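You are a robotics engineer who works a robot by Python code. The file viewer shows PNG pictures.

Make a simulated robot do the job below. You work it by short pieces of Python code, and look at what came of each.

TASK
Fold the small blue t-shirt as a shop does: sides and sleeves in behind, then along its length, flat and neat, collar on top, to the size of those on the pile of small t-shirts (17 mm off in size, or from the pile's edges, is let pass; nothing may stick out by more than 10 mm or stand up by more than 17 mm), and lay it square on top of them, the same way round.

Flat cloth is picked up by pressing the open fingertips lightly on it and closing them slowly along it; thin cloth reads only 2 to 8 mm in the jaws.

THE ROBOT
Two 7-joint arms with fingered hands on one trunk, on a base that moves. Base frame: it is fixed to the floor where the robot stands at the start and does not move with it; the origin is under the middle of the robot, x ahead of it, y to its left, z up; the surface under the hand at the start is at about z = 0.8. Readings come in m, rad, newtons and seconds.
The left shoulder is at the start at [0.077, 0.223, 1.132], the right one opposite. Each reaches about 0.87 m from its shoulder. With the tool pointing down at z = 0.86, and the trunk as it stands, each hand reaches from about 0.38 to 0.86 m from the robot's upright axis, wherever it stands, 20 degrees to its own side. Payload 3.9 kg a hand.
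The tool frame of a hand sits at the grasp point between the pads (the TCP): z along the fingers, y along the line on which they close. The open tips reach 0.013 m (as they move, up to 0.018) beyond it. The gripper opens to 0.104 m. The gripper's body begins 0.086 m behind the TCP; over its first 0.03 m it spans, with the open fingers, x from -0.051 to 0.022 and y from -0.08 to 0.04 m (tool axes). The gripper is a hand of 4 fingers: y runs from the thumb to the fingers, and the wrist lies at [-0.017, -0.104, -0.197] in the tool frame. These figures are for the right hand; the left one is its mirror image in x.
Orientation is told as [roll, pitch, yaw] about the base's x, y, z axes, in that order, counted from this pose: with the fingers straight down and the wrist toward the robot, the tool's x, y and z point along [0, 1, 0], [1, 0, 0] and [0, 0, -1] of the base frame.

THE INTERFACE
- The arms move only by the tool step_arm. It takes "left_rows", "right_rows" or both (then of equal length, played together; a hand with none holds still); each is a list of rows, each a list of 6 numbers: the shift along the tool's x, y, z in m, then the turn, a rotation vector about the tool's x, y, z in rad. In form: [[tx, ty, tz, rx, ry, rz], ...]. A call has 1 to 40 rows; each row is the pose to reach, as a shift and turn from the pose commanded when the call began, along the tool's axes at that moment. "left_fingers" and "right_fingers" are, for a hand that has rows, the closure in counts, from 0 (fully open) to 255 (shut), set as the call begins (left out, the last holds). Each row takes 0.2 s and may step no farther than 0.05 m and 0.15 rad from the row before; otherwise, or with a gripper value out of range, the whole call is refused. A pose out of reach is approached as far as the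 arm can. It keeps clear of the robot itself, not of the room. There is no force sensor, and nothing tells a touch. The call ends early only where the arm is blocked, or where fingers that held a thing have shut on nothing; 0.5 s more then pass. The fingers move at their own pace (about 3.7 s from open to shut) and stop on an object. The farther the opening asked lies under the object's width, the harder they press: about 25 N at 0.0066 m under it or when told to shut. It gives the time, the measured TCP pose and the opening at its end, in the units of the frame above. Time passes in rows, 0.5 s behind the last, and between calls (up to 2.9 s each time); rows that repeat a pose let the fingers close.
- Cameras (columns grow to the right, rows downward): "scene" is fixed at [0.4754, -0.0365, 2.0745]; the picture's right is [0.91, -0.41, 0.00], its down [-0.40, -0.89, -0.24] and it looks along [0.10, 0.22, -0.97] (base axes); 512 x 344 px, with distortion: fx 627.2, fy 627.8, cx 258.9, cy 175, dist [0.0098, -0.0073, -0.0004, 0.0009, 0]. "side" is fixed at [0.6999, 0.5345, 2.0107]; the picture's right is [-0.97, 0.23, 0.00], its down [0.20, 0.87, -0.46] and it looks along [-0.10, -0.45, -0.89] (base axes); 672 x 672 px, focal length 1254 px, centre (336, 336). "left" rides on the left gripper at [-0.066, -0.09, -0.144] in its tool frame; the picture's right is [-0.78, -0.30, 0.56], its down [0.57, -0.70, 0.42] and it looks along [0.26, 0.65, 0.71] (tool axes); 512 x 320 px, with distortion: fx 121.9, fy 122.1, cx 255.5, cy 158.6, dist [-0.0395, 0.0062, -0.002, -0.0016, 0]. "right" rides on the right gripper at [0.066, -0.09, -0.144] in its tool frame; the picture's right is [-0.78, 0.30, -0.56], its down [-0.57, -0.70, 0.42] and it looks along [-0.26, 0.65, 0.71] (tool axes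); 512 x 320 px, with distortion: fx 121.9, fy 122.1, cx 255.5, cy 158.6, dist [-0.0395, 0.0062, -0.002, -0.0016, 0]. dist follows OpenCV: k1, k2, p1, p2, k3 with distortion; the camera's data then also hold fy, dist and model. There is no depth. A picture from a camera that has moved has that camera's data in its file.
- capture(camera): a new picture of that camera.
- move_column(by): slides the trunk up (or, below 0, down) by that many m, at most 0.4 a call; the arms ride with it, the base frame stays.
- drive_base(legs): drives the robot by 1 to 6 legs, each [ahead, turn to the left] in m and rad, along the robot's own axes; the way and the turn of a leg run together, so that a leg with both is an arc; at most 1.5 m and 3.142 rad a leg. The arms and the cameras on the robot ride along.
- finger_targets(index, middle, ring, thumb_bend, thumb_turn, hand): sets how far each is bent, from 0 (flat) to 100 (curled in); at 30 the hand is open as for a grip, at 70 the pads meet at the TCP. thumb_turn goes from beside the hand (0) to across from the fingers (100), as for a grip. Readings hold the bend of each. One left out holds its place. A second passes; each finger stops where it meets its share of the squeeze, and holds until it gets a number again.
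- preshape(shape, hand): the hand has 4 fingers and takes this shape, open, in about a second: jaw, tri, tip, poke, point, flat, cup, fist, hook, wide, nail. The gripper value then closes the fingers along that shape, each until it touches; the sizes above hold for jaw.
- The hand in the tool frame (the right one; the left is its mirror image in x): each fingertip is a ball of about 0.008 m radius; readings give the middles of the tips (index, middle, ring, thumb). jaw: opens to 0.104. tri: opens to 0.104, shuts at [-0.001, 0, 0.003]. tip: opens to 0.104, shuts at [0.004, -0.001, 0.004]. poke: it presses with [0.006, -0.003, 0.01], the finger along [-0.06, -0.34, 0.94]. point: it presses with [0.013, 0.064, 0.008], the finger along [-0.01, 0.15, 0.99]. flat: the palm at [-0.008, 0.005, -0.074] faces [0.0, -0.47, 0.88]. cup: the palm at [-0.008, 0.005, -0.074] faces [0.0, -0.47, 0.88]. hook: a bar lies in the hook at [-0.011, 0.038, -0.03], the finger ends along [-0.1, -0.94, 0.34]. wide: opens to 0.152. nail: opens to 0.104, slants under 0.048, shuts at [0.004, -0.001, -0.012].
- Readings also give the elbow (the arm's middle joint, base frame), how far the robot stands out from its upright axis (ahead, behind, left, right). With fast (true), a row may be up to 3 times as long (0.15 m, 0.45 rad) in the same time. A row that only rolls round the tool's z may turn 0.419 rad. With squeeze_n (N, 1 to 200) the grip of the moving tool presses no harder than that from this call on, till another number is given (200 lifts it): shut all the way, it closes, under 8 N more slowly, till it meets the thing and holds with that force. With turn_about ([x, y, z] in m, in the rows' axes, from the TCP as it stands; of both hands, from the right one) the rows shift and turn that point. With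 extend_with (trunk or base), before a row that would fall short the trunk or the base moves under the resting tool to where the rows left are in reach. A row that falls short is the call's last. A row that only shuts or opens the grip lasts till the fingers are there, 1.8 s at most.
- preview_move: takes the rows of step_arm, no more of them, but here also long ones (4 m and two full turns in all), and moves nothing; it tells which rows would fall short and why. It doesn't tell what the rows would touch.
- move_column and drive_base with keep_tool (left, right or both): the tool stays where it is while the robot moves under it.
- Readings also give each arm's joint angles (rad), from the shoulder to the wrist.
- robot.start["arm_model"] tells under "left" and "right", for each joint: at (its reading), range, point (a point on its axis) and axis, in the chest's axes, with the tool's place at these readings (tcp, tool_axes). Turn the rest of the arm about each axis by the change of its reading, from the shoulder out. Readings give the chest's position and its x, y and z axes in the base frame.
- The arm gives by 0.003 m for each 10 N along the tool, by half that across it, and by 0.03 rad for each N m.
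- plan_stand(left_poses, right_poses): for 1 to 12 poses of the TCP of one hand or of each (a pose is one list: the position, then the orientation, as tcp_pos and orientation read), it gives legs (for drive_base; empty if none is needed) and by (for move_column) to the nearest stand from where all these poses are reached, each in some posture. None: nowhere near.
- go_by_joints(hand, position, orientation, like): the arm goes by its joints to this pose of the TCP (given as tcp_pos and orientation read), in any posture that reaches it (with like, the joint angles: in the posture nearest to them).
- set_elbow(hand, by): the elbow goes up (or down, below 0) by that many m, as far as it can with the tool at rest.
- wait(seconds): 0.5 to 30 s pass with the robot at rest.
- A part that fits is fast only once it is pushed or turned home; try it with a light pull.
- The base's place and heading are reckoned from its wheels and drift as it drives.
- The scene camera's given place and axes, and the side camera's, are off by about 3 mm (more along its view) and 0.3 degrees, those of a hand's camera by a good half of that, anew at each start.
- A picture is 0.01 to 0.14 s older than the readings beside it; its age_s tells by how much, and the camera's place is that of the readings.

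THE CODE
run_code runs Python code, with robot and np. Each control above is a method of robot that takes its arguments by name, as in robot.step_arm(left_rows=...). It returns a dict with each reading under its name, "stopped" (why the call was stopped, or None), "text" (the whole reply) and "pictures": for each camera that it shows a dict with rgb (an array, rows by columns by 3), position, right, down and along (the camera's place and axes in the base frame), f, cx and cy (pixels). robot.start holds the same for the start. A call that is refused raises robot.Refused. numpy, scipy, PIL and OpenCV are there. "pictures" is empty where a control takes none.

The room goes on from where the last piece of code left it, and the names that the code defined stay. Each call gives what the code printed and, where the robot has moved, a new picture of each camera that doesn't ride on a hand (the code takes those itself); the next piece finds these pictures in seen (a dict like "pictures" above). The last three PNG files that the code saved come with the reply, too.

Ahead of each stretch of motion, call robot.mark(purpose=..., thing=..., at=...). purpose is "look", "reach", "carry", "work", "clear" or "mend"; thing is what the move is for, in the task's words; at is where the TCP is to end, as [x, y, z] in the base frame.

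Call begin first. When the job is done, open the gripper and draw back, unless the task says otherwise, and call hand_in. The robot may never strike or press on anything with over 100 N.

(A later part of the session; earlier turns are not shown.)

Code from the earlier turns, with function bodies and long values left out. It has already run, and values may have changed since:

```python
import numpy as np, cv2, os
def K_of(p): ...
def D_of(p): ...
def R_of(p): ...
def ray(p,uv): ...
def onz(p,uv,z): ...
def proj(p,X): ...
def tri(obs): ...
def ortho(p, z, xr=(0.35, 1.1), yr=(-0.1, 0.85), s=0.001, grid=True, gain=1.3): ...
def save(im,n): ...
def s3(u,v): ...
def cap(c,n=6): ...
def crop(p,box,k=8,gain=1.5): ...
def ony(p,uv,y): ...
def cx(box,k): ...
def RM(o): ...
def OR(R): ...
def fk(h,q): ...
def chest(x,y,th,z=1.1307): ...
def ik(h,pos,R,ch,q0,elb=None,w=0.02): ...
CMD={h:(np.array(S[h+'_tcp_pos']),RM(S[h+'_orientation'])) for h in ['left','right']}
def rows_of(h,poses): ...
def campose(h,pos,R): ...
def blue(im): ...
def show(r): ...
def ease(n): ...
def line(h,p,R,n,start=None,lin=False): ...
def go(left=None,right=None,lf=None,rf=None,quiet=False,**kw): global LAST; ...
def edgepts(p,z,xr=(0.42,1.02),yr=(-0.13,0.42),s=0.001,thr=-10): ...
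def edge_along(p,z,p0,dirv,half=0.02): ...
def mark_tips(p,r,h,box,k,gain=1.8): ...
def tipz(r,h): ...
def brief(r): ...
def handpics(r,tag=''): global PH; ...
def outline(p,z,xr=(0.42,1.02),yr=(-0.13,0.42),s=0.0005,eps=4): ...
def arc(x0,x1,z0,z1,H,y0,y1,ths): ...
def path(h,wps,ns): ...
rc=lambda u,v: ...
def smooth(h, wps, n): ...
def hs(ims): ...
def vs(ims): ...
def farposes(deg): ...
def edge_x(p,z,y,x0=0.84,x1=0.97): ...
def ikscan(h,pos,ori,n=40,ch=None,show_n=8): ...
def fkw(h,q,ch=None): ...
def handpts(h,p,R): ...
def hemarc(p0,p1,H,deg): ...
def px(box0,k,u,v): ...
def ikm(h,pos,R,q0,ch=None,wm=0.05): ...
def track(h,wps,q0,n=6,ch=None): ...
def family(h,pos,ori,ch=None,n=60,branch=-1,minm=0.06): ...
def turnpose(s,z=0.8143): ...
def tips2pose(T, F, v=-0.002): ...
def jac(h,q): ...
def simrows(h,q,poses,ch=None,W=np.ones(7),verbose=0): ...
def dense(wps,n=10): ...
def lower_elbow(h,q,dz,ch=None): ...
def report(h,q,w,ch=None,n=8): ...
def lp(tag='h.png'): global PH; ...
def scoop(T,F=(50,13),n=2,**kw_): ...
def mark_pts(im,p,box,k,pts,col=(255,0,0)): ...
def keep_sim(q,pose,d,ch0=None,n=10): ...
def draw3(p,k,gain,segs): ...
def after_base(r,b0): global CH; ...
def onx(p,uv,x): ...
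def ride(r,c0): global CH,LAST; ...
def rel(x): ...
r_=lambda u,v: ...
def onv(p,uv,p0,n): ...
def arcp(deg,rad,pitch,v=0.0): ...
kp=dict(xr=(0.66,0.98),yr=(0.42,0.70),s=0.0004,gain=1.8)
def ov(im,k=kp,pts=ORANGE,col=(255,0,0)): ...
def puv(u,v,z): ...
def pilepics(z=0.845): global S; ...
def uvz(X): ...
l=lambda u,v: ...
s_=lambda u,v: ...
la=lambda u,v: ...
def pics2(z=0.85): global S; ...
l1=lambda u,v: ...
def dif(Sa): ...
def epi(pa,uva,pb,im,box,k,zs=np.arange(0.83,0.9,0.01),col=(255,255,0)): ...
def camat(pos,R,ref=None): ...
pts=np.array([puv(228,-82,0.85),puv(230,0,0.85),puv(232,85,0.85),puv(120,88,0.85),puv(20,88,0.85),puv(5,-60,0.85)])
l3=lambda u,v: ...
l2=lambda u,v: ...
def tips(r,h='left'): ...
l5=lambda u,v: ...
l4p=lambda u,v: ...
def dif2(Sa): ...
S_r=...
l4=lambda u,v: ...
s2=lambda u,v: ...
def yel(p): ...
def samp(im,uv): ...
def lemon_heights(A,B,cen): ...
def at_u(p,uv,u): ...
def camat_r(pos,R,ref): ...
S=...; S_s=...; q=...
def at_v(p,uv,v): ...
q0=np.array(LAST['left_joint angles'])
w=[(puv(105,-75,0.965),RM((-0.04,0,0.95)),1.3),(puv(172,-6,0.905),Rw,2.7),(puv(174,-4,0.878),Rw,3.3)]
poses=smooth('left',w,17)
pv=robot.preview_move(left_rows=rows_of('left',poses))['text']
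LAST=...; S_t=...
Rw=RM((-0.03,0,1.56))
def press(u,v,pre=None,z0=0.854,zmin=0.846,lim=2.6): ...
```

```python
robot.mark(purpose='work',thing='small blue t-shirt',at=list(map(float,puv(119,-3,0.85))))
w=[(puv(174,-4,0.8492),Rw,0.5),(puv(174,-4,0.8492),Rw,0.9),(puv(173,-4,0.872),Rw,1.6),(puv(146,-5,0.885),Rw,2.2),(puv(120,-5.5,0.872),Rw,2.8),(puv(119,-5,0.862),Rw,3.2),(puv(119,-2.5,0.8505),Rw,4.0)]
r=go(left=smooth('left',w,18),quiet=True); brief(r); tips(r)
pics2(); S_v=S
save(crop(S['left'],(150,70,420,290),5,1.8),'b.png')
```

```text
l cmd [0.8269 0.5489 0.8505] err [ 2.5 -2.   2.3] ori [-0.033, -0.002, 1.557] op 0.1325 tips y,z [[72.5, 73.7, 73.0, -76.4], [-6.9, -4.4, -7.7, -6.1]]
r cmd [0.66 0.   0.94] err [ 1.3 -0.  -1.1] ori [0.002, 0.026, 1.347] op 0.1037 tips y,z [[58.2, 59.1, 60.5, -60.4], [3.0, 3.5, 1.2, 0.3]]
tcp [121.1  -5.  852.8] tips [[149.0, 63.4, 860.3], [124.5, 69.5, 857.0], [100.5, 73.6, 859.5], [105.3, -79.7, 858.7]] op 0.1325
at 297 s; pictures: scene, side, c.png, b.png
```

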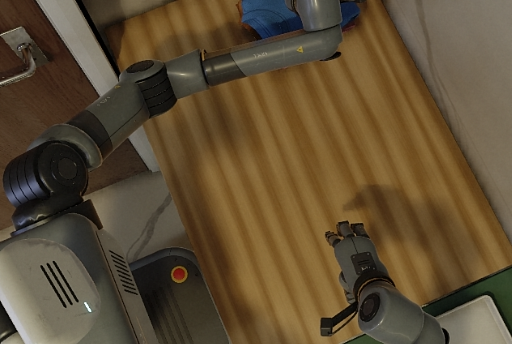

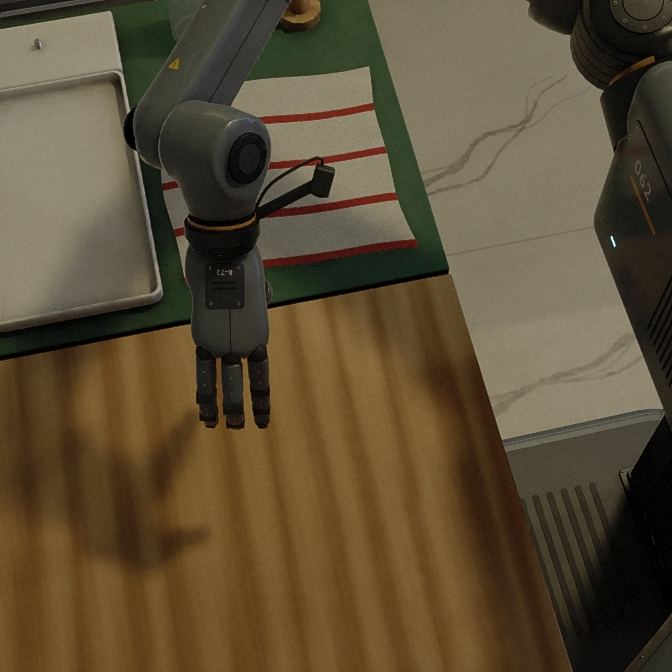

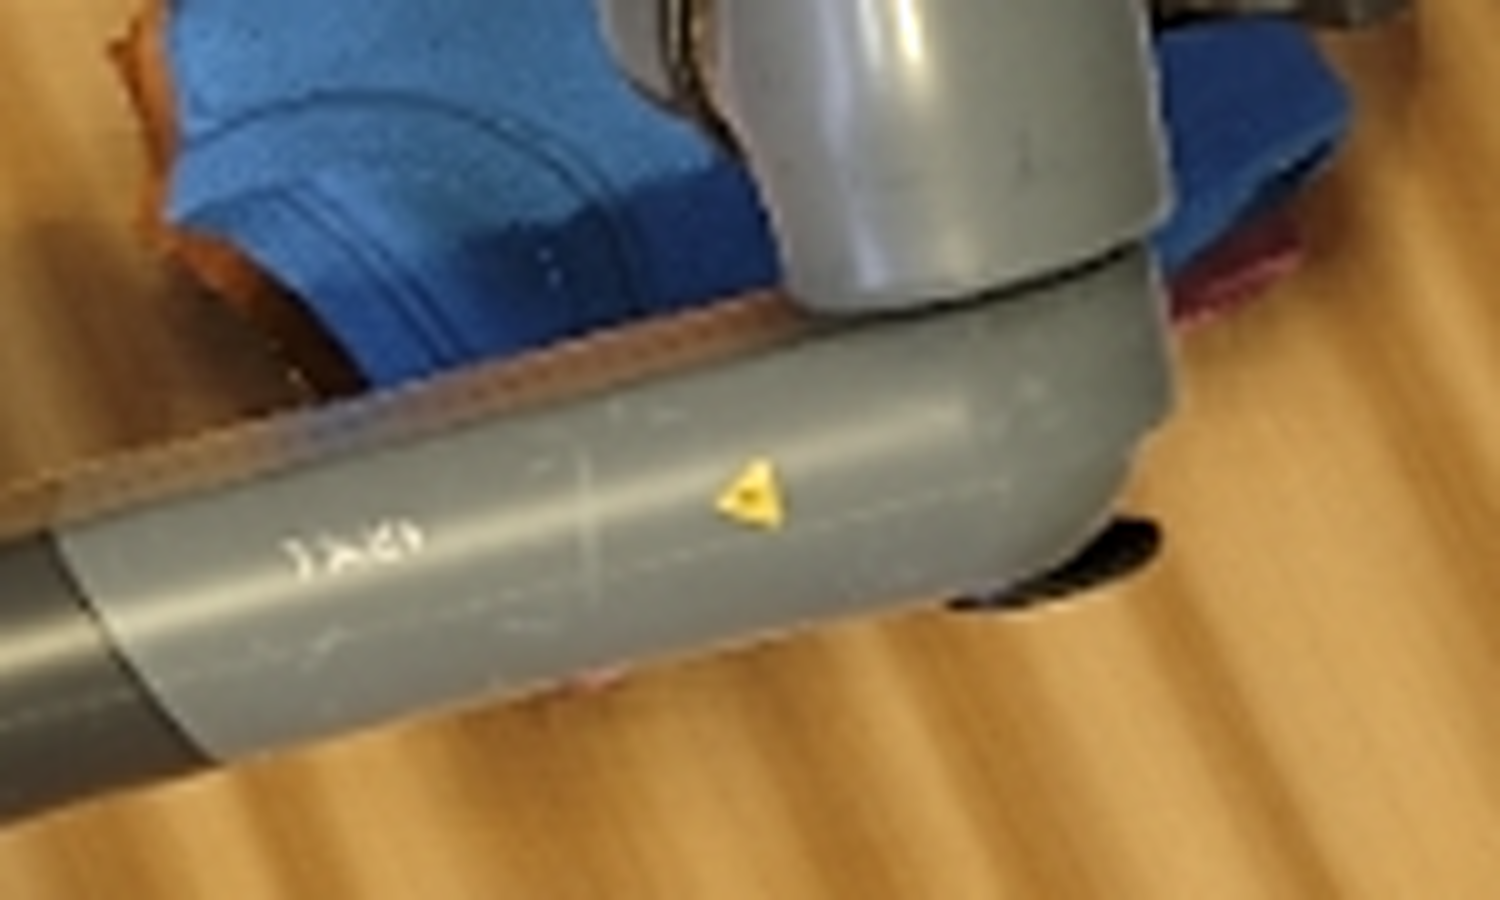

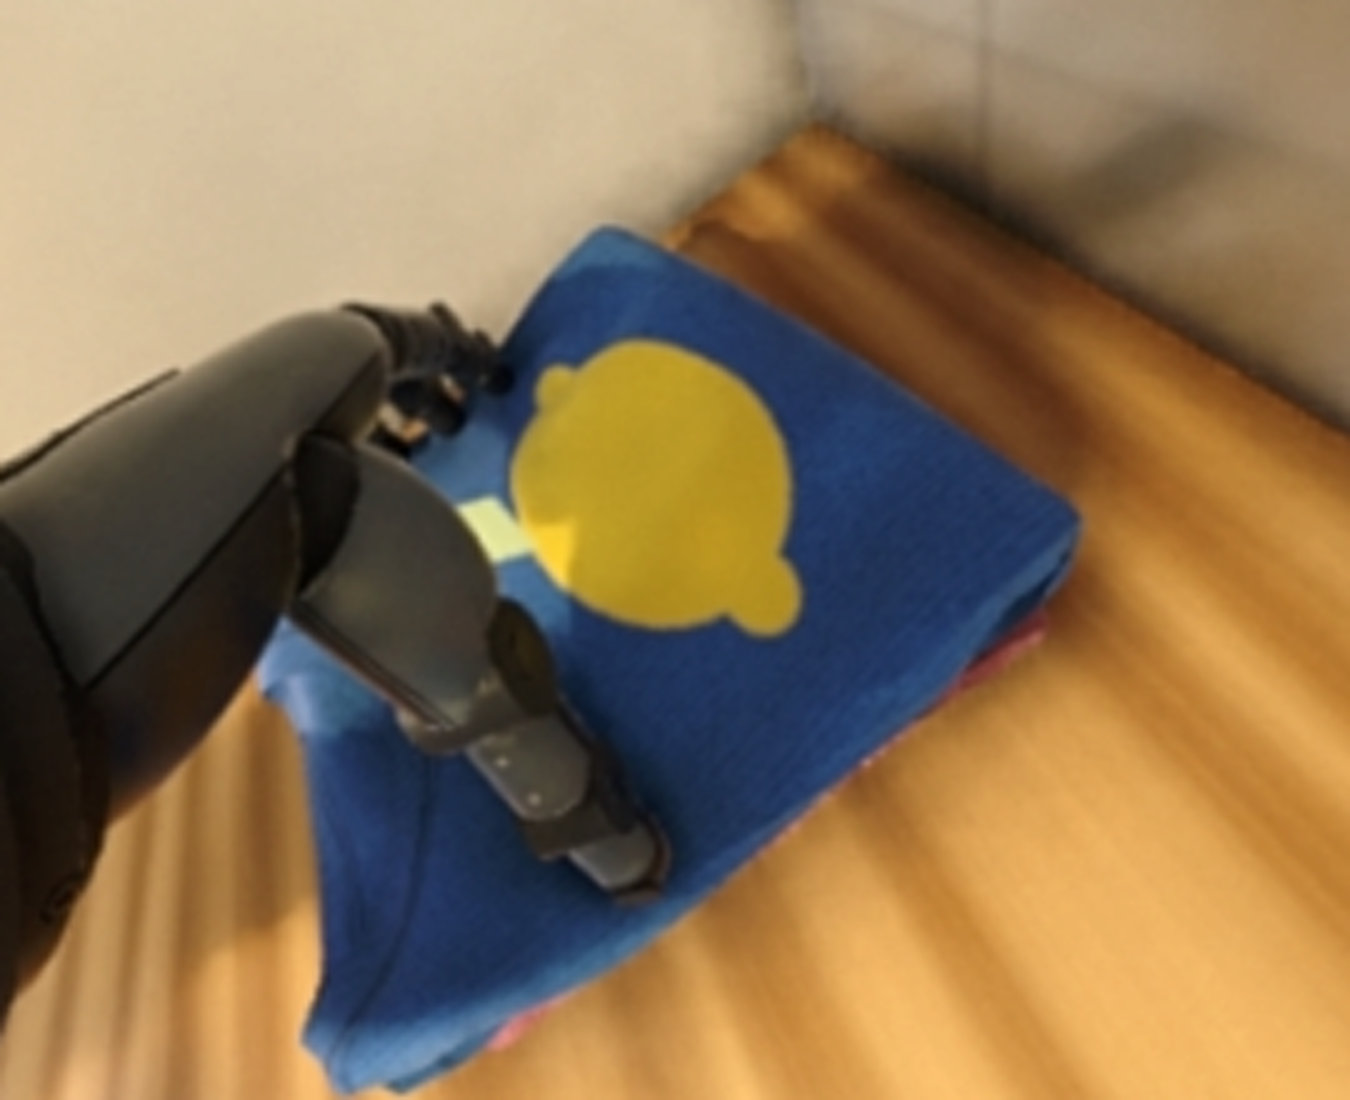

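```python
print('cam',uvz(S['left']['position']))
for z in (0.848,0.855):
    print(z,[uvz(onz(S['left'],px((150,70),5,*p),z))[:2].tolist() for p in [(1082,520),(1050,600),(950,690),(860,765),(760,855),(660,930),(560,992),(450,1065),(400,1092),(340,1090)]])
print('pink',[uvz(onz(S['left'],px((150,70),5,*p),0.808))[:2].tolist() for p in [(1045,635),(950,695),(500,1048)]])
print('before (hover)',[uvz(onz(S_t['left'],px((150,90),5,*p),0.857))[:2].tolist() for p in [(865,620),(780,695),(720,765),(620,850),(520,925),(415,995)]])
print('pink (hover)',[uvz(onz(S_t['left'],px((150,90),5,*p),0.808))[:2].tolist() for p in [(868,680),(720,778),(520,940)]])
print('far',[uvz(onz(S['left'],px((150,70),5,*p),0.85))[:2].tolist() for p in [(1082,520),(950,422),(800,322),(680,255),(615,227)]])
save(ov(ortho(S['left'],0.852,**kp)),'a.png')
```

```text
cam [ 162.3 -105.9  998.8]
0.848 [[219.0, -83.4], [202.4, -90.0], [176.4, -90.8], [153.2, -90.9], [125.5, -92.2], [98.4, -91.8], [70.7, -89.7], [37.0, -88.1], [21.1, -86.5], [3.0, -78.6]]
0.855 [[216.3, -84.4], [200.5, -90.8], [175.7, -91.5], [153.6, -91.6], [127.2, -92.8], [101.3, -92.4], [74.9, -90.4], [42.8, -89.0], [27.7, -87.4], [10.4, -79.9]]
pink [[205.5, -90.6], [179.2, -87.6], [21.8, -87.4]]
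before (hover) [[215.7, -84.1], [189.0, -85.1], [167.6, -88.7], [135.7, -90.0], [103.5, -89.9], [68.6, -88.6]]
pink (hover) [[206.2, -90.2], [153.3, -86.6], [71.3, -88.7]]
far [[218.2, -83.7], [220.9, -51.9], [222.9, -2.9], [221.7, 51.2], [218.2, 87.6]]
at 297 s; pictures: a.png
```

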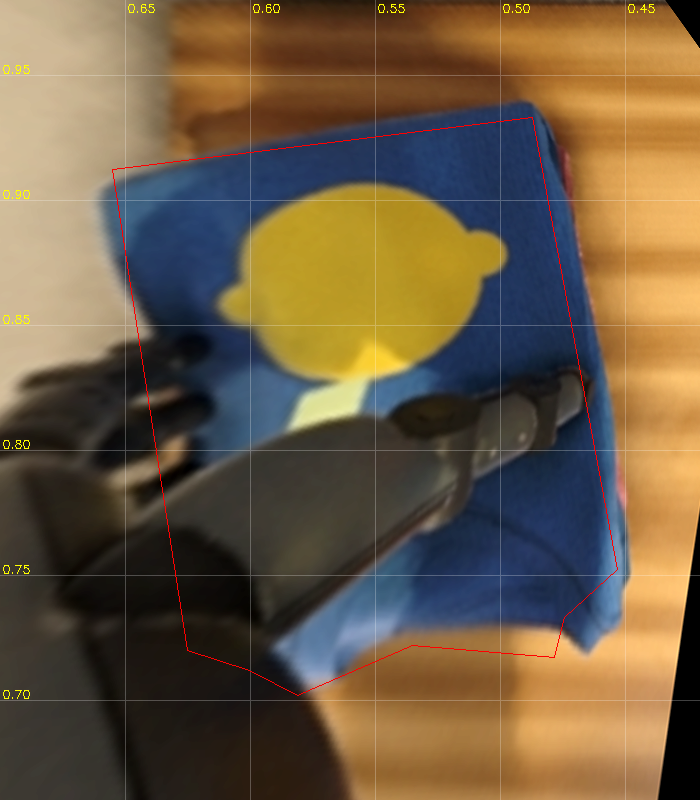

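```python
robot.mark(purpose='work',thing='small blue t-shirt',at=list(map(float,puv(74,-3,0.85))))
w=[(puv(119,-2,0.8482),Rw,0.5),(puv(119,-2,0.8482),Rw,0.9),(puv(118,-2,0.872),Rw,1.6),(puv(96,-3,0.884),Rw,2.2),(puv(75,-5,0.872),Rw,2.8),(puv(74,-5,0.862),Rw,3.2),(puv(73.5,-3,0.849),Rw,4.0)]
poses=smooth('left',w,18)
pv=robot.preview_move(left_rows=rows_of('left',poses))['text']; print(pv[:60])
r=go(left=poses,quiet=True); brief(r); tips(r); print(r['left_elbow'])
pics2(); S_w=S
save(crop(S['left'],(150,50,420,270),5,1.8),'b.png')
```

```text
every row is in reach
left fingertips at the last pose, as n
l cmd [0.7823 0.5401 0.849 ] err [ 2.9 -1.6  2.8] ori [-0.033, -0.005, 1.555] op 0.1343 tips y,z [[72.5, 73.7, 73.0, -75.6], [-6.9, -4.4, -7.7, -5.6]]
r cmd [0.66 0.   0.94] err [ 1.2 -0.1 -1.1] ori [0.002, 0.026, 1.347] op 0.1037 tips y,z [[58.2, 59.1, 60.5, -60.4], [3.0, 3.5, 1.2, 0.3]]
tcp [ 76.1  -5.1 851.8] tips [[104.1, 63.2, 859.5], [79.6, 69.4, 856.2], [55.7, 73.5, 858.7], [60.8, -79.1, 857.0]] op 0.1343
[0.4261, 0.462, 0.955]
at 301 s; pictures: scene, side, c.png, b.png
```

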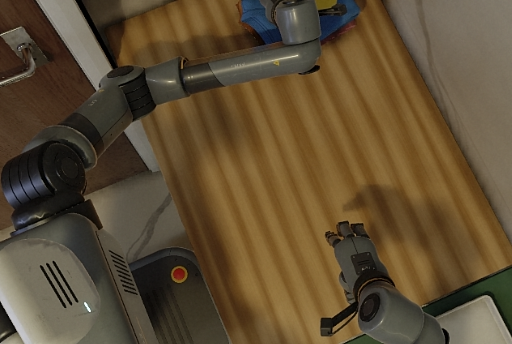

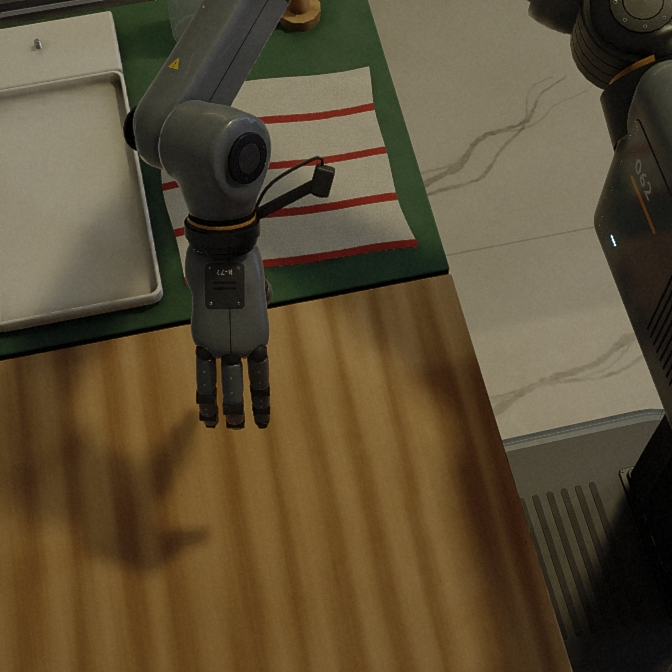

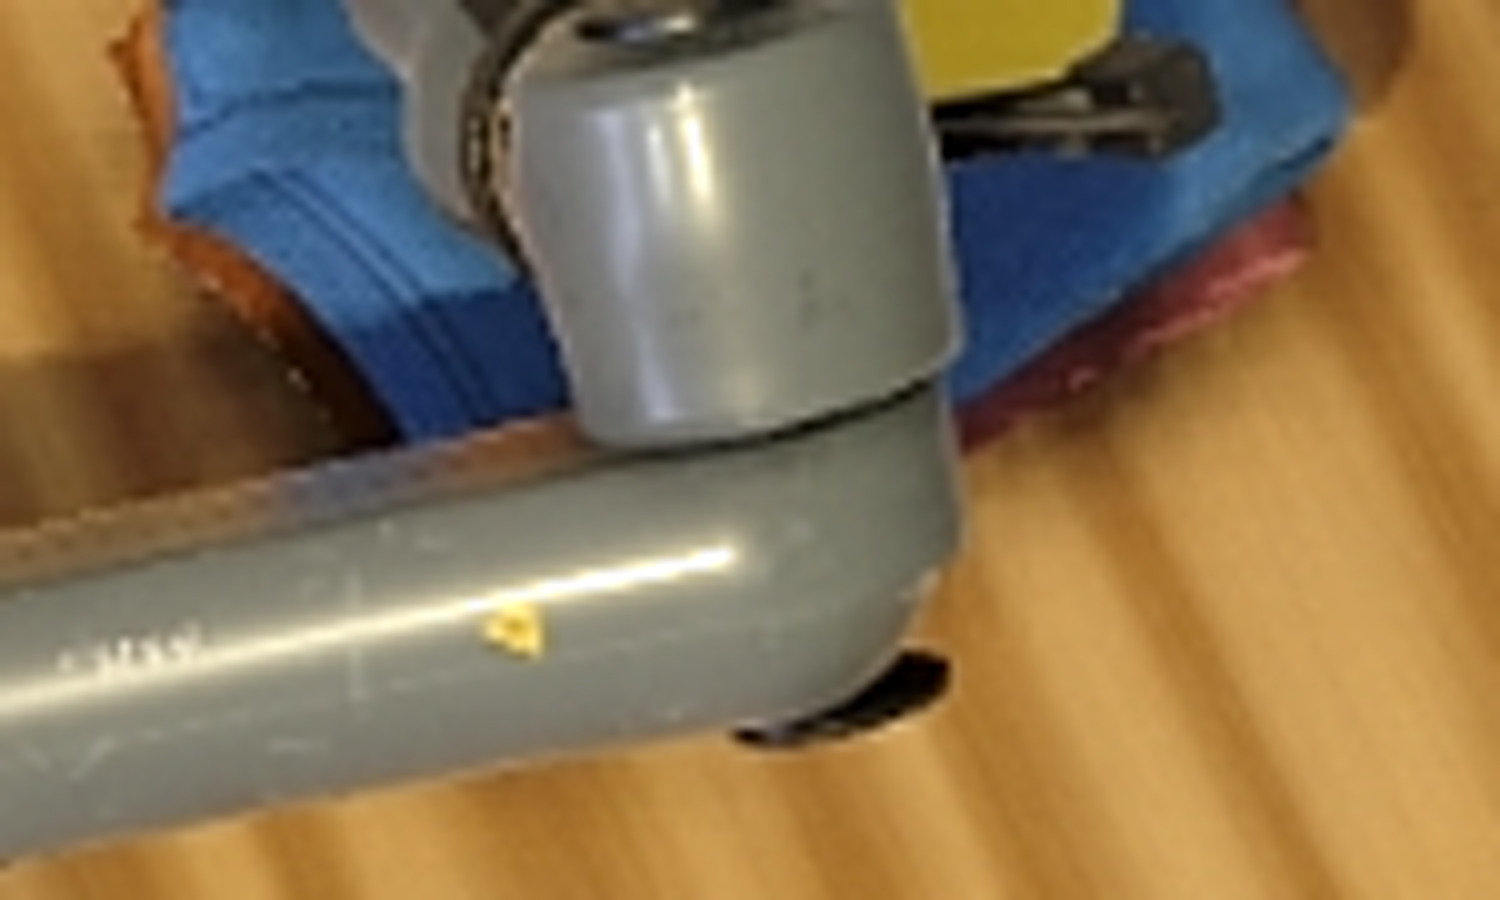

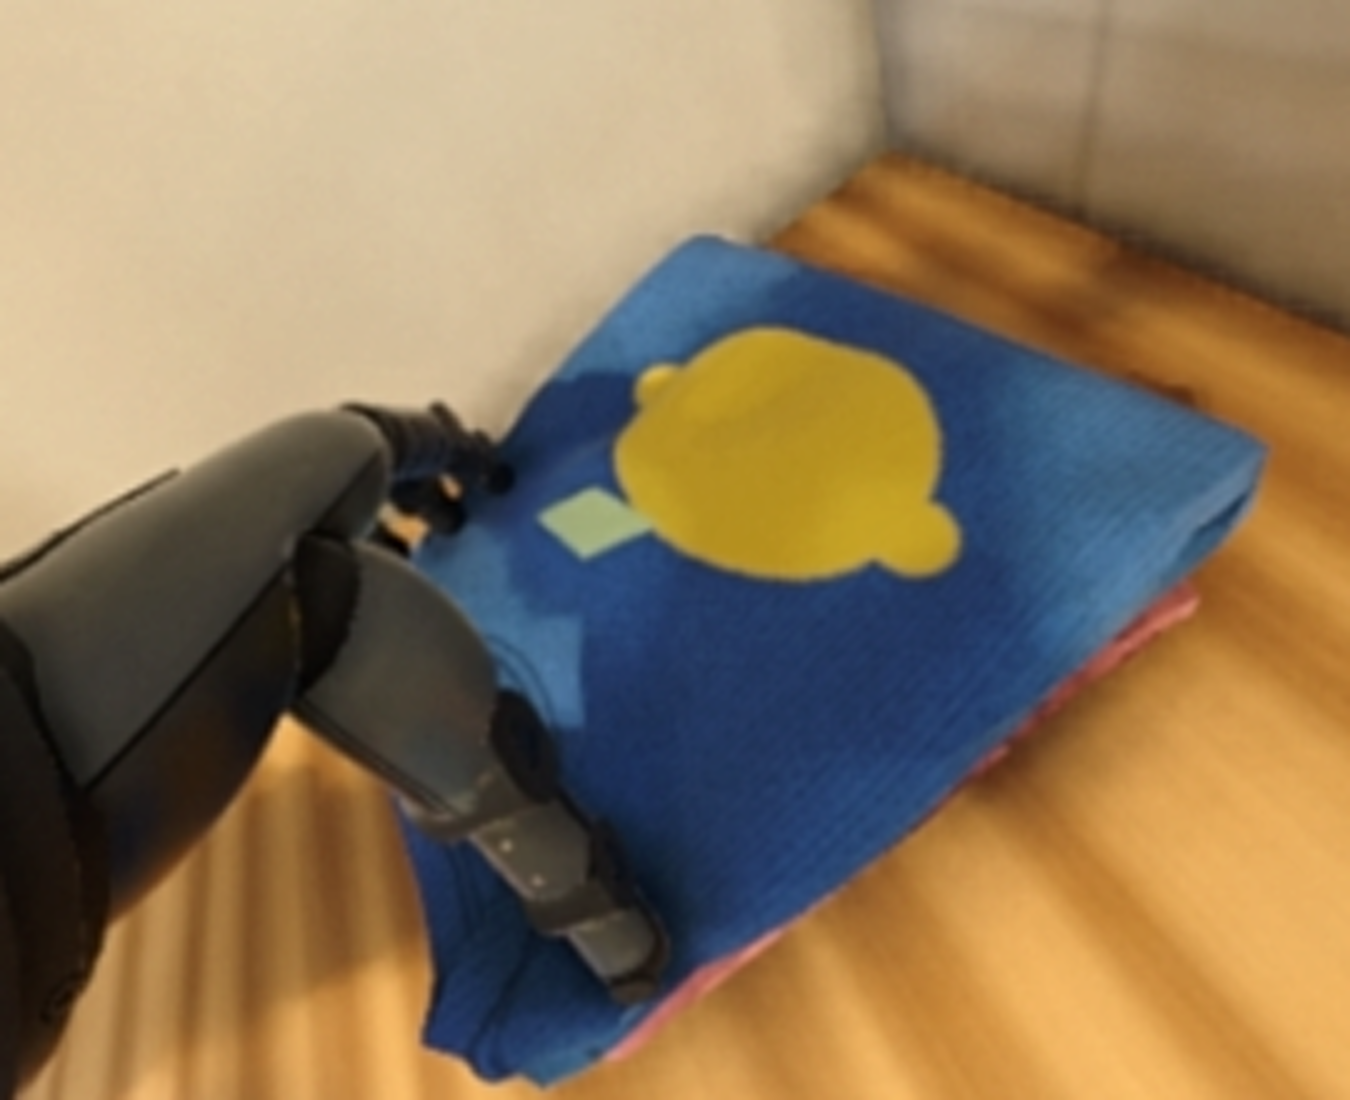

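```python
w=[(puv(73.5,-3,0.88),Rw,0.8),(puv(90,0,0.93),RM((0,0,1.3)),1.6),(puv(125,5,0.99),RM((0,0,0.7)),3.0)]
poses=smooth('left',w,13)
o=simrows('left',LAST['left_joint angles'],poses); print(np.round(o[-1][0],2),o[-1][1],max(e[1] for _,e in o))
print(proj(camat(w[-1][0],w[-1][1]),pts))
pv=robot.preview_move(left_rows=rows_of('left',poses))['text']; print(pv[:60])
if 'every row' in pv and max(e[1] for _,e in o)<0.49:
    robot.mark(purpose='clear',thing='small blue t-shirt',at=list(map(float,w[-1][0])))
    r=go(left=poses,quiet=True); brief(r); print(r['left_elbow'])
    S={c_:cap(c_,20) for c_ in ['scene','left','right']}; S_x=S
    save(hs([crop(S['left'],(220,120,380,300),5,1.8),crop(S['right'],(q[0]-45,q[1]-40,q[0]+45,q[1]+35),12,1.9)]),'b.png')
    save(crop(S['scene'],(225,0,375,90),10,1.6),'c.png')
    save(hs([ov(ortho(S['left'],0.85,**kp)),ov(ortho(S['scene'],0.85,**kp))]),'a.png')
```

```text
[ 0.63  0.93 -0.15  1.55  0.5  -1.63  0.84] [0.432  0.5101 1.0214] 0.5100569406052687
[[327.4352 153.7438]
 [292.5356 158.4781]
 [264.9452 162.1872]
 [260.0458 200.4747]
 [255.2494 244.362 ]
 [327.638  274.6429]]
every row is in reach
left fingertips at the last pose, as n
at 301 s; pictures: scene, side
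```

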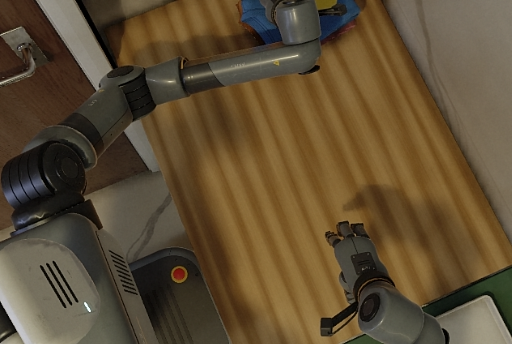

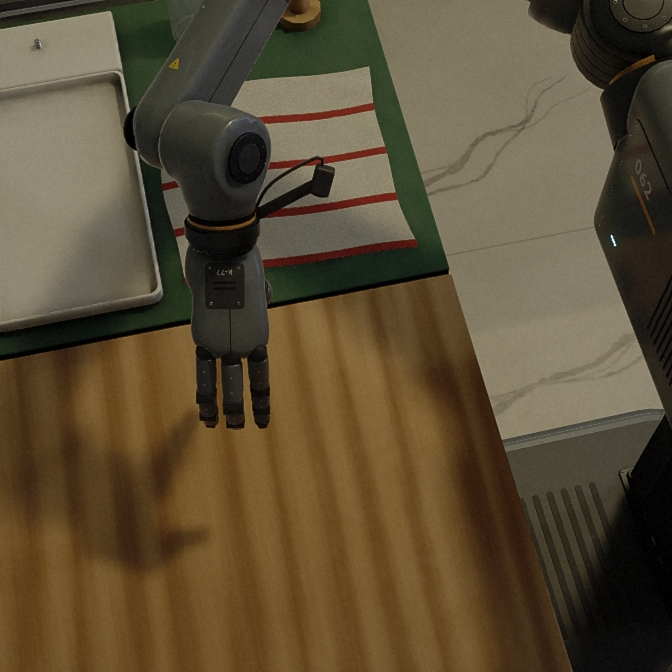

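```python
cands=[(170,-10,0.98,0.1,0.6),(185,0,0.98,0.1,0.5),(160,-25,0.97,0.15,0.5),(190,-20,1.0,0.1,0.7),(130,-10,0.96,0.15,0.5)]
for (u,v,z,pi,yaw) in cands:
    w=[(puv(73.5,-3,0.88),Rw,0.8),(puv(100,-8,0.92),RM((0,0.03,1.3)),1.6),(puv(u,v,z),RM((0,pi,yaw)),3.2)]
    o=simrows('left',LAST['left_joint angles'],smooth('left',w,14)); print((u,v,z,pi,yaw),np.round(o[-1][0],2),np.round(o[-1][1],3),round(max(e[1] for _,e in o),3),np.round(proj(camat(w[-1][0],w[-1][1]),pts)).tolist())
```

```text
(170, -10, 0.98, 0.1, 0.6) [ 0.86  0.86 -0.26  1.22  0.59 -1.55  0.68] [0.478 0.482 1.05 ] 0.486 [[314.0, 164.0], [280.0, 170.0], [252.0, 174.0], [251.0, 217.0], [250.0, 266.0], [326.0, 293.0]]
(185, 0, 0.98, 0.1, 0.5) [ 0.91  0.87 -0.27  1.1   0.64 -1.48  0.54] [0.486 0.479 1.063] 0.488 [[318.0, 166.0], [283.0, 175.0], [254.0, 182.0], [257.0, 228.0], [261.0, 282.0], [348.0, 306.0]]
(160, -25, 0.97, 0.15, 0.5) [ 0.84  0.86 -0.24  1.25  0.64 -1.57  0.6 ] [0.476 0.482 1.045] 0.487 [[301.0, 156.0], [269.0, 165.0], [242.0, 173.0], [244.0, 215.0], [248.0, 263.0], [322.0, 278.0]]
(190, -20, 1.0, 0.1, 0.7) [ 0.99  0.82 -0.32  1.07  0.54 -1.57  0.75] [0.503 0.462 1.073] 0.479 [[315.0, 178.0], [281.0, 179.0], [254.0, 180.0], [250.0, 221.0], [246.0, 265.0], [312.0, 300.0]]
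(130, -10, 0.96, 0.15, 0.5) [ 0.7   0.9  -0.17  1.41  0.66 -1.6   0.62] [0.447 0.5   1.026] 0.5 [[303.0, 141.0], [270.0, 152.0], [244.0, 161.0], [246.0, 202.0], [250.0, 249.0], [325.0, 259.0]]
at 301 s; pictures: none, as the robot has not moved
```

```python
w=[(puv(73.5,-3,0.88),Rw,0.8),(puv(105,-10,0.92),RM((0,0.03,1.3)),1.6),(puv(168,-12,0.975),RM((0,0.1,0.65)),3.2)]
poses=smooth('left',w,14)
o=simrows('left',LAST['left_joint angles'],poses); print(o[-1][1],max(e[1] for _,e in o))
pv=robot.preview_move(left_rows=rows_of('left',poses))['text']; print(pv[:60])
if 'every row' in pv and max(e[1] for _,e in o)<0.49:
    robot.mark(purpose='clear',thing='small blue t-shirt',at=list(map(float,w[-1][0])))
    r=go(left=poses,quiet=True); brief(r); print(r['left_elbow'])
    S={c_:cap(c_,20) for c_ in ['scene','left','right']}; S_x=S
    save(hs([crop(S['left'],(210,130,370,310),5,1.8),crop(S['right'],(q[0]-45,q[1]-40,q[0]+45,q[1]+35),12,1.9)]),'b.png')
    save(crop(S['scene'],(225,0,375,90),10,1.6),'c.png')
    save(hs([ov(ortho(S['left'],0.85,**kp)),ov(ortho(S['scene'],0.85,**kp))]),'a.png')
```

```text
[0.4775 0.4811 1.046 ] 0.4825379650719455
every row is in reach
left fingertips at the last pose, as n
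l cmd [0.8768 0.5486 0.975 ] err [ 2.8 -1.5  1.5] ori [-0.001, 0.099, 0.644] op 0.1314 tips y,z [[72.5, 73.7, 73.0, -74.2], [-6.9, -4.4, -7.7, -5.3]]
r cmd [0.66 0.   0.94] err [ 1.6  0.2 -1.3] ori [0.002, 0.026, 1.347] op 0.1037 tips y,z [[58.2, 59.1, 60.5, -60.4], [3.0, 3.5, 1.2, 0.3]]
[0.48, 0.4791, 1.0461]
at 304 s; pictures: scene, side, b.png, c.png, a.png
```

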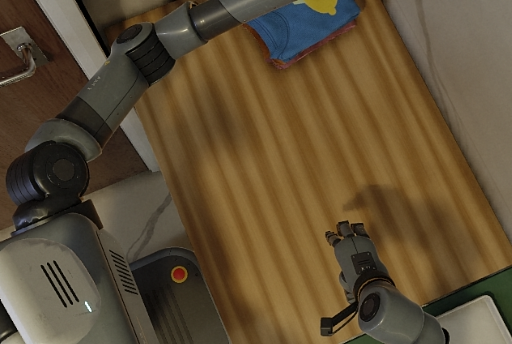

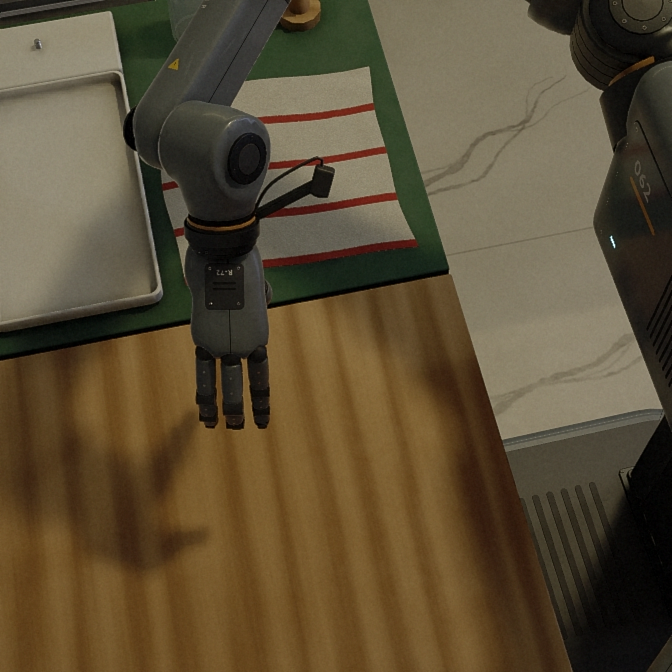

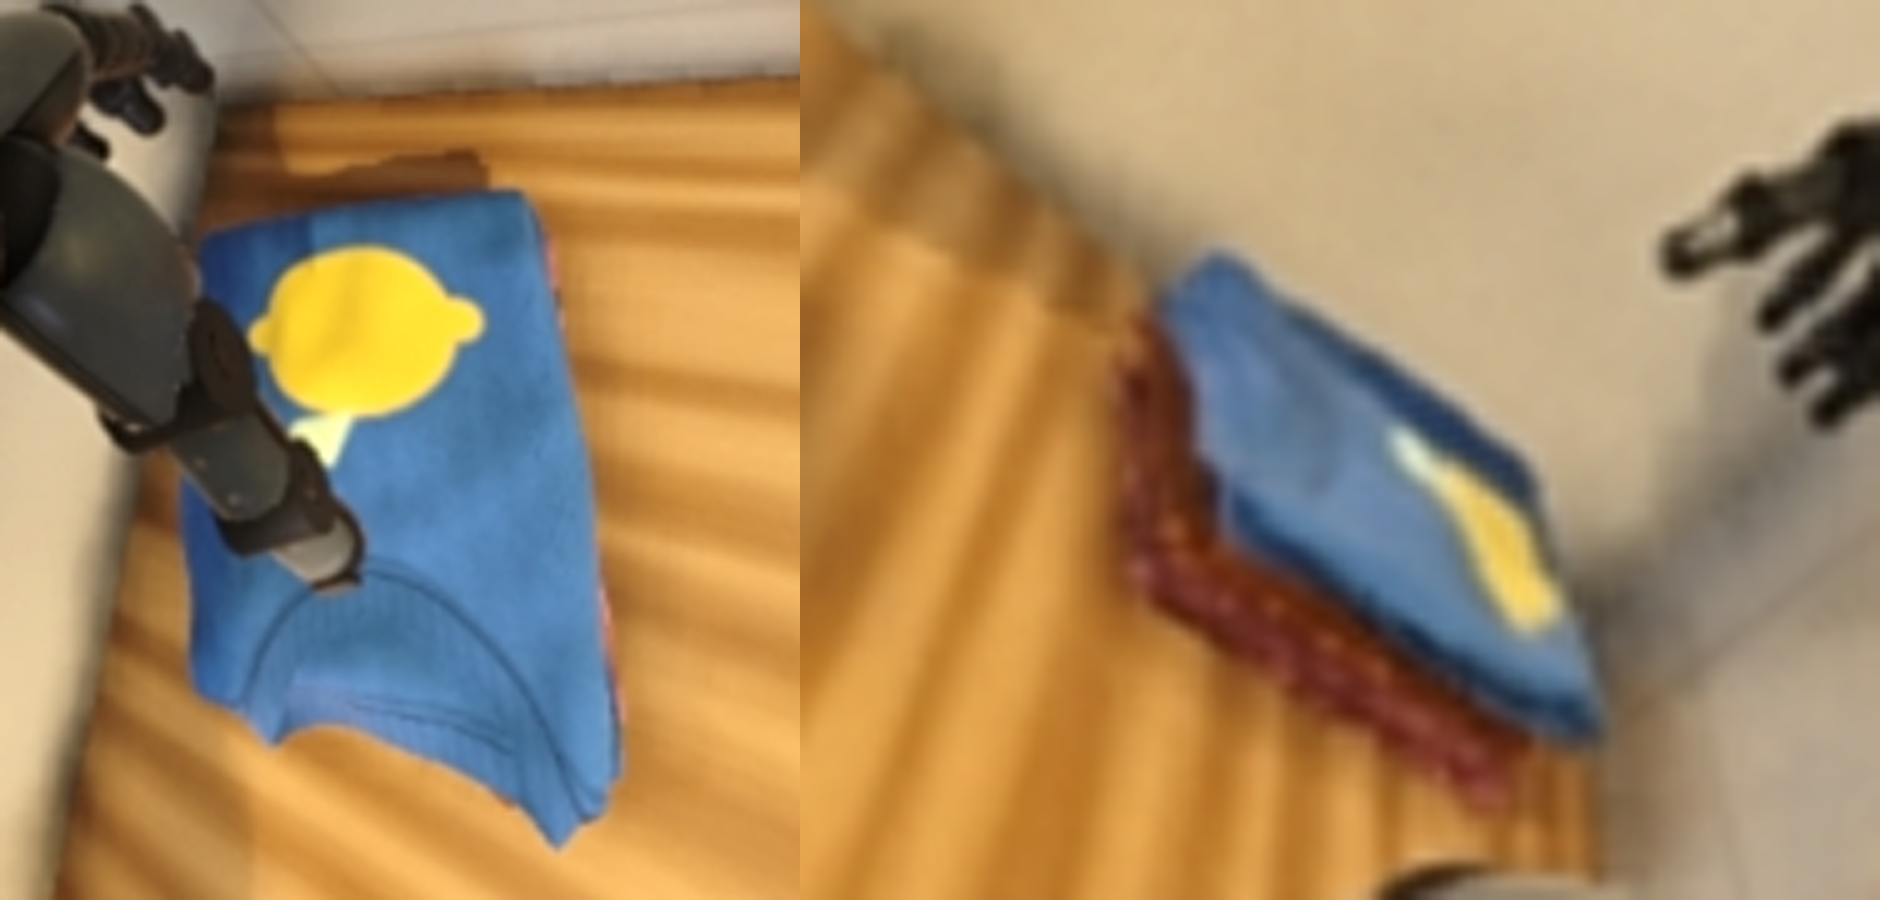

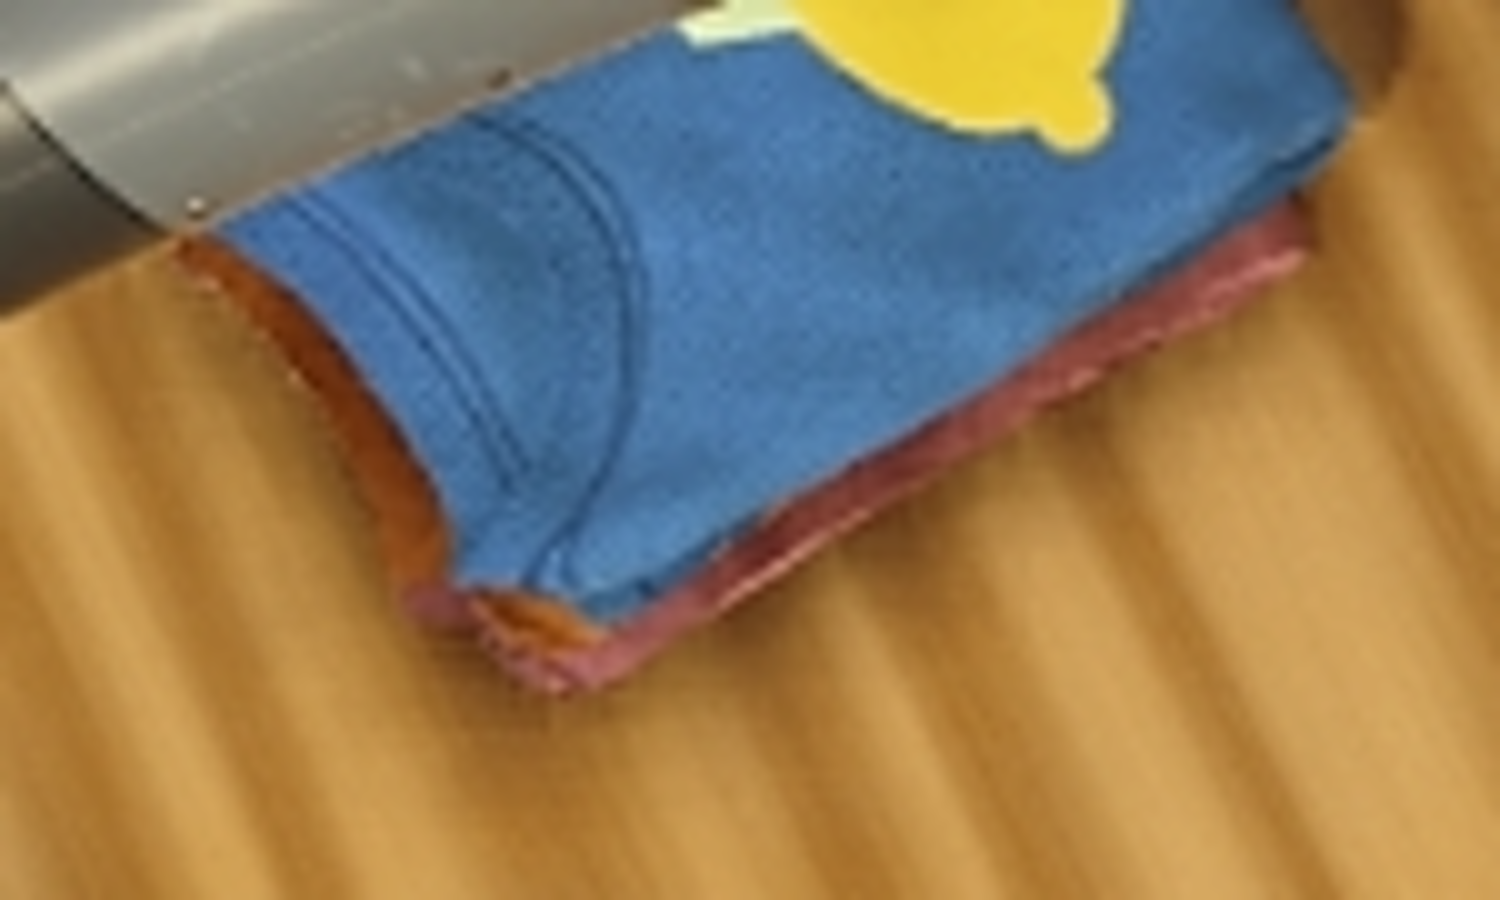

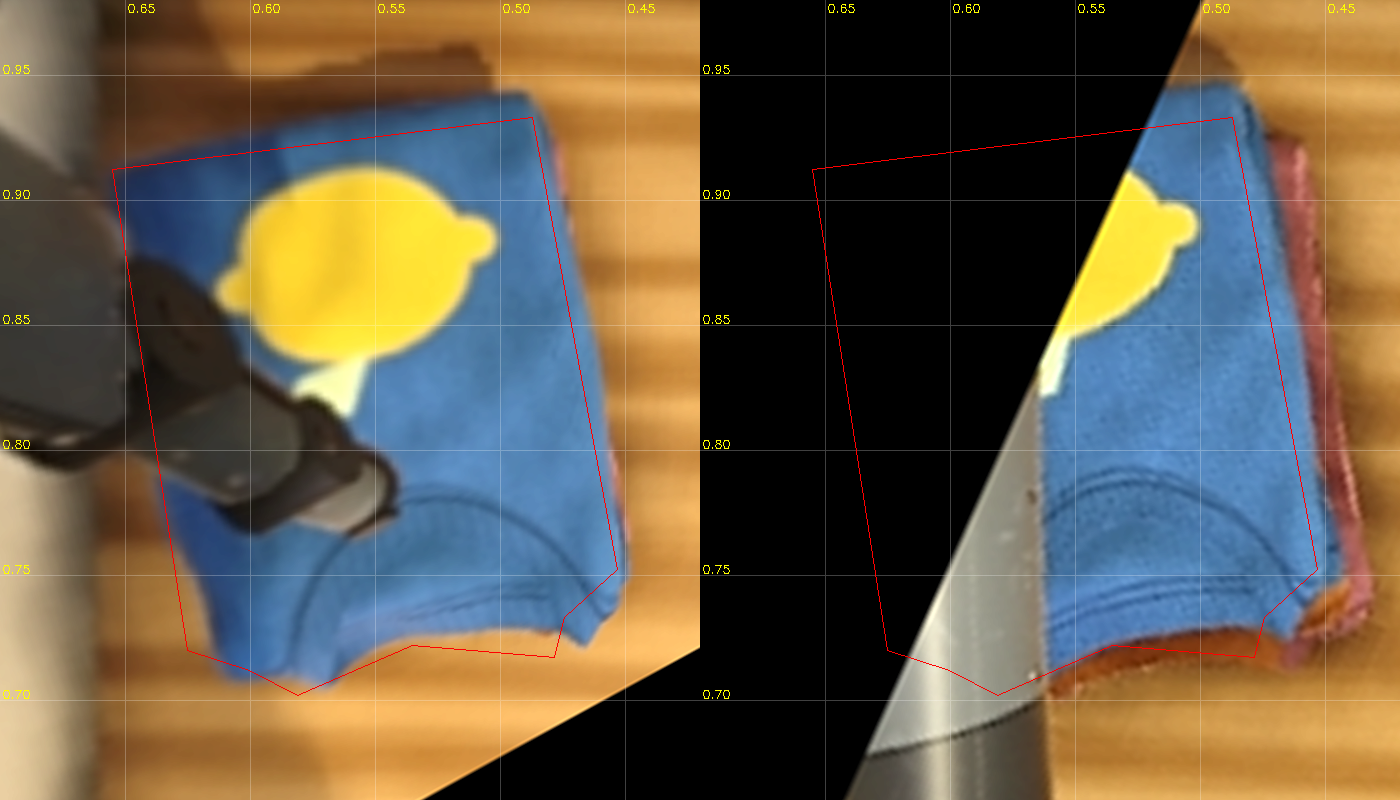

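```python
def skyline(p,v=72):
    a=p['rgb'].astype(np.float32); m=(a[...,2]-a[...,0])/(a.sum(2)+1); out=[]
    for u in (25,50,80,110,140,170,200,215):
        zs=np.arange(0.85,0.90,0.0005); s=samp(m,proj(p,np.array([puv(u,v,z) for z in zs])))
        bg=s[-10:].mean(); fg=s[:4].max(); i=np.argmax(s<(bg+0.16)/2); out.append((u,round(zs[i]*1000,1)))
    return out
print('before',skyline(S_s['right'])); print('after ',skyline(S['right']))
l6=lambda u,v:(S['left'],px((210,130),5,u,v))
for k_,o in {'nubR':[l6(463,322),s2(1075,118)],'tipR':[l6(558,850),s2(455,585)],'foldR':[l6(522,192),s2(1350,108)],'leaf':[l6(330,466),s2(697,45)],'seam end':[l6(515,750),s2(515,492)]}.items():
    X,res=tri(o); print(k_,uvz(X),res)
print('outline',[uvz(onz(S['left'],px((210,130),5,*p),0.852))[:2].tolist() for p in [(522,192),(400,198),(300,213),(208,235),(182,500),(190,600),(197,690),(272,745),(558,850),(608,805),(622,770),(600,560),(575,400),(545,240)]])
save(hs([crop(S_s['right'],(q[0]-30,q[1]-28,q[0]+30,q[1]+32),14,1.9),crop(S['right'],(q[0]-30,q[1]-28,q[0]+30,q[1]+32),14,1.9)]),'a.png')
```

```text
before [(25, np.float64(865.0)), (50, np.float64(859.0)), (80, np.float64(864.5)), (110, np.float64(867.5)), (140, np.float64(868.5)), (170, np.float64(870.5)), (200, np.float64(850.0)), (215, np.float64(873.5))]
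after  [(25, np.float64(852.5)), (50, np.float64(860.0)), (80, np.float64(860.5)), (110, np.float64(863.0)), (140, np.float64(865.0)), (170, np.float64(865.5)), (200, np.float64(850.0)), (215, np.float64(850.0))]
nubR [167.3 -56.5 863.2] [0.0027, 0.0027]
tipR [  1.7 -66.7 852.6] [0.0012, 0.0012]
foldR [225.1 -82.9 843.8] [0.0017, 0.0017]
leaf [110.1   0.2 870.4] [0.0023, 0.0023]
seam end [ 24.5 -56.3 851.8] [0.0011, 0.0011]
outline [[220.8, -82.9], [226.3, -29.2], [226.0, 23.7], [220.9, 80.8], [88.3, 88.7], [47.7, 81.2], [14.9, 75.2], [4.4, 38.0], [0.9, -65.4], [16.1, -81.8], [26.1, -87.2], [84.3, -90.0], [136.6, -90.0], [198.8, -88.7]]
at 304 s; pictures: a.png
```

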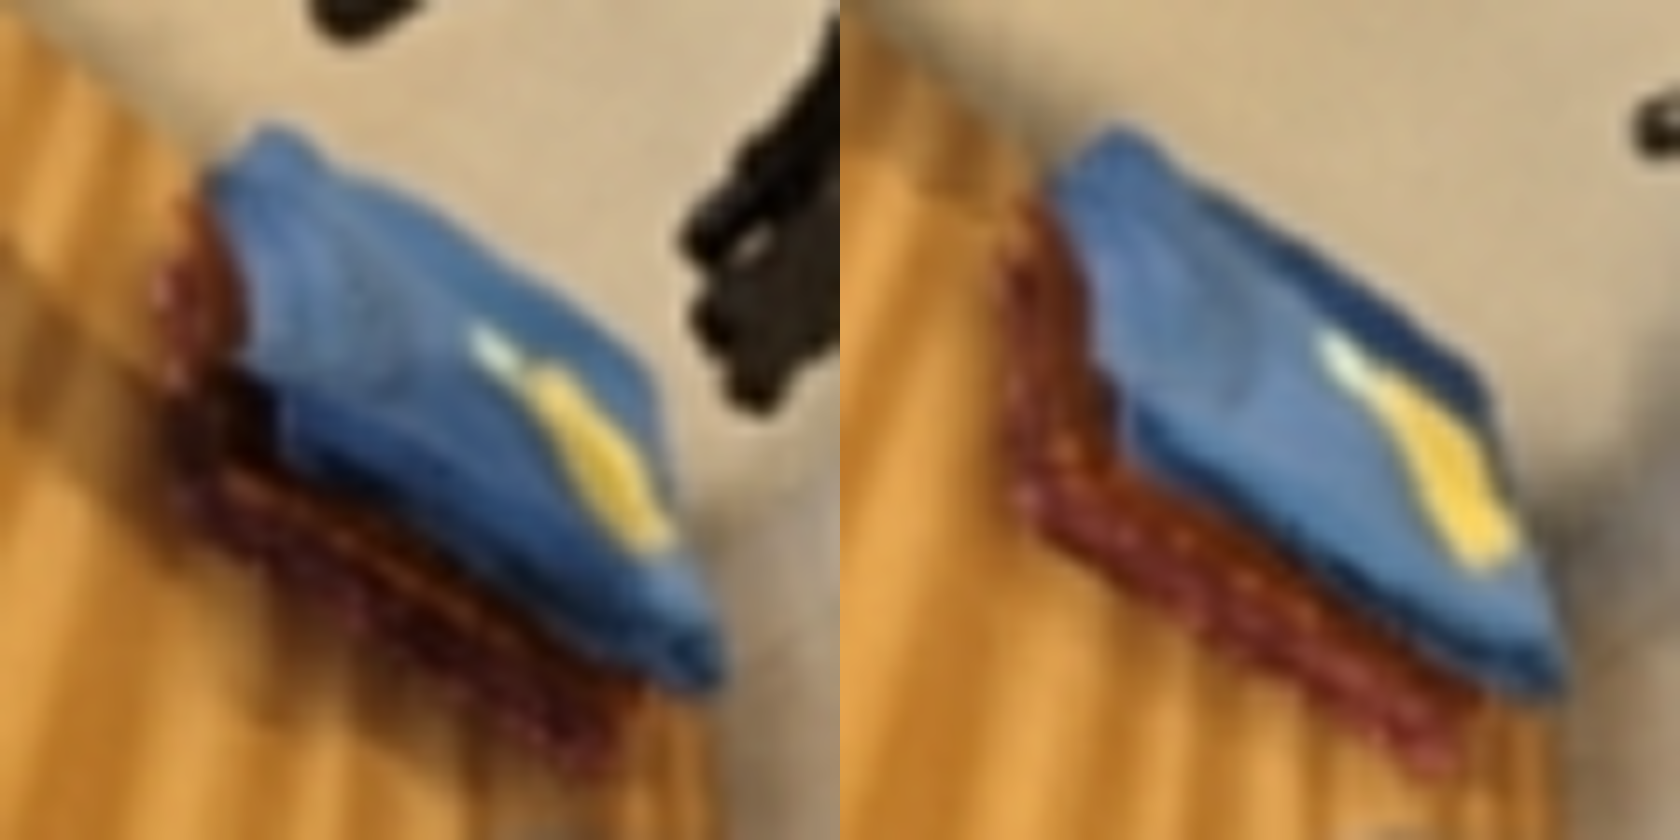

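```python
for nm,B in [('w',S_w['left']),('v',S_v['left'])]:
    print(nm,lemon_heights(B,S['left'],puv(168,-5,0.858)))
lw=lambda u,v:(S_w['left'],px((150,50),5,u,v))
for k_,o in {'nubR':[l6(463,322),lw(922,538)],'nubL':[l6(263,335),lw(658,385)],'leaf side':[l6(330,466),lw(585,560)]}.items():
    X,res=tri(o); print(k_,uvz(X),res)
b1=(q[0]-30,q[1]-28)
for nm,pt,v in [('leaf tip',(1325-840,335),32),('lemon top',(1480-840,422),20),('lemon top',(1480-840,422),35),('nubR',(1490-840,560),-56)]:
    print(nm,at_v(S['right'],px(b1,14,*pt),v))
```

```text
w [[152.6, -46.1, 851.5], [145.0, -40.7, 851.0], [138.9, -33.3, 850.5], [133.9, -24.3, 850.0], [130.2, -10.7, 845.0], [127.8, 4.0, 843.0], [130.1, 11.1, 871.5], [142.2, 33.6, 859.5], [169.5, 54.0, 849.5], [178.5, 43.5, 851.0], [186.2, 40.0, 852.0], [193.2, 35.6, 852.0], [199.0, 30.1, 850.0], [202.8, 23.4, 847.5], [205.4, 15.9, 845.0], [206.7, 5.4, 845.5], [206.4, -8.3, 847.5], [203.4, -20.6, 846.0]]
v [[186.9, -43.1, 878.5], [183.5, -45.6, 868.5], [176.6, -51.2, 866.0], [130.5, 14.3, 865.5], [137.9, 29.1, 860.0], [148.0, 39.0, 855.0], [177.8, 44.8, 849.5], [186.9, 42.2, 848.0]]
nubR [167.1 -52.5 854.2] [0.0001, 0.0001]
nubL [164.6  46.4 850. ] [0.0012, 0.0012]
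leaf side [107.5   9.7 854.2] [0.0012, 0.0012]
leaf tip [125.   32.  857.5]
lemon top [194.3  20.  869.7]
lemon top [205.4  35.  864.2]
nubR [185.9 -56.  862.4]
at 304 s; pictures: none, as the robot has not moved
```

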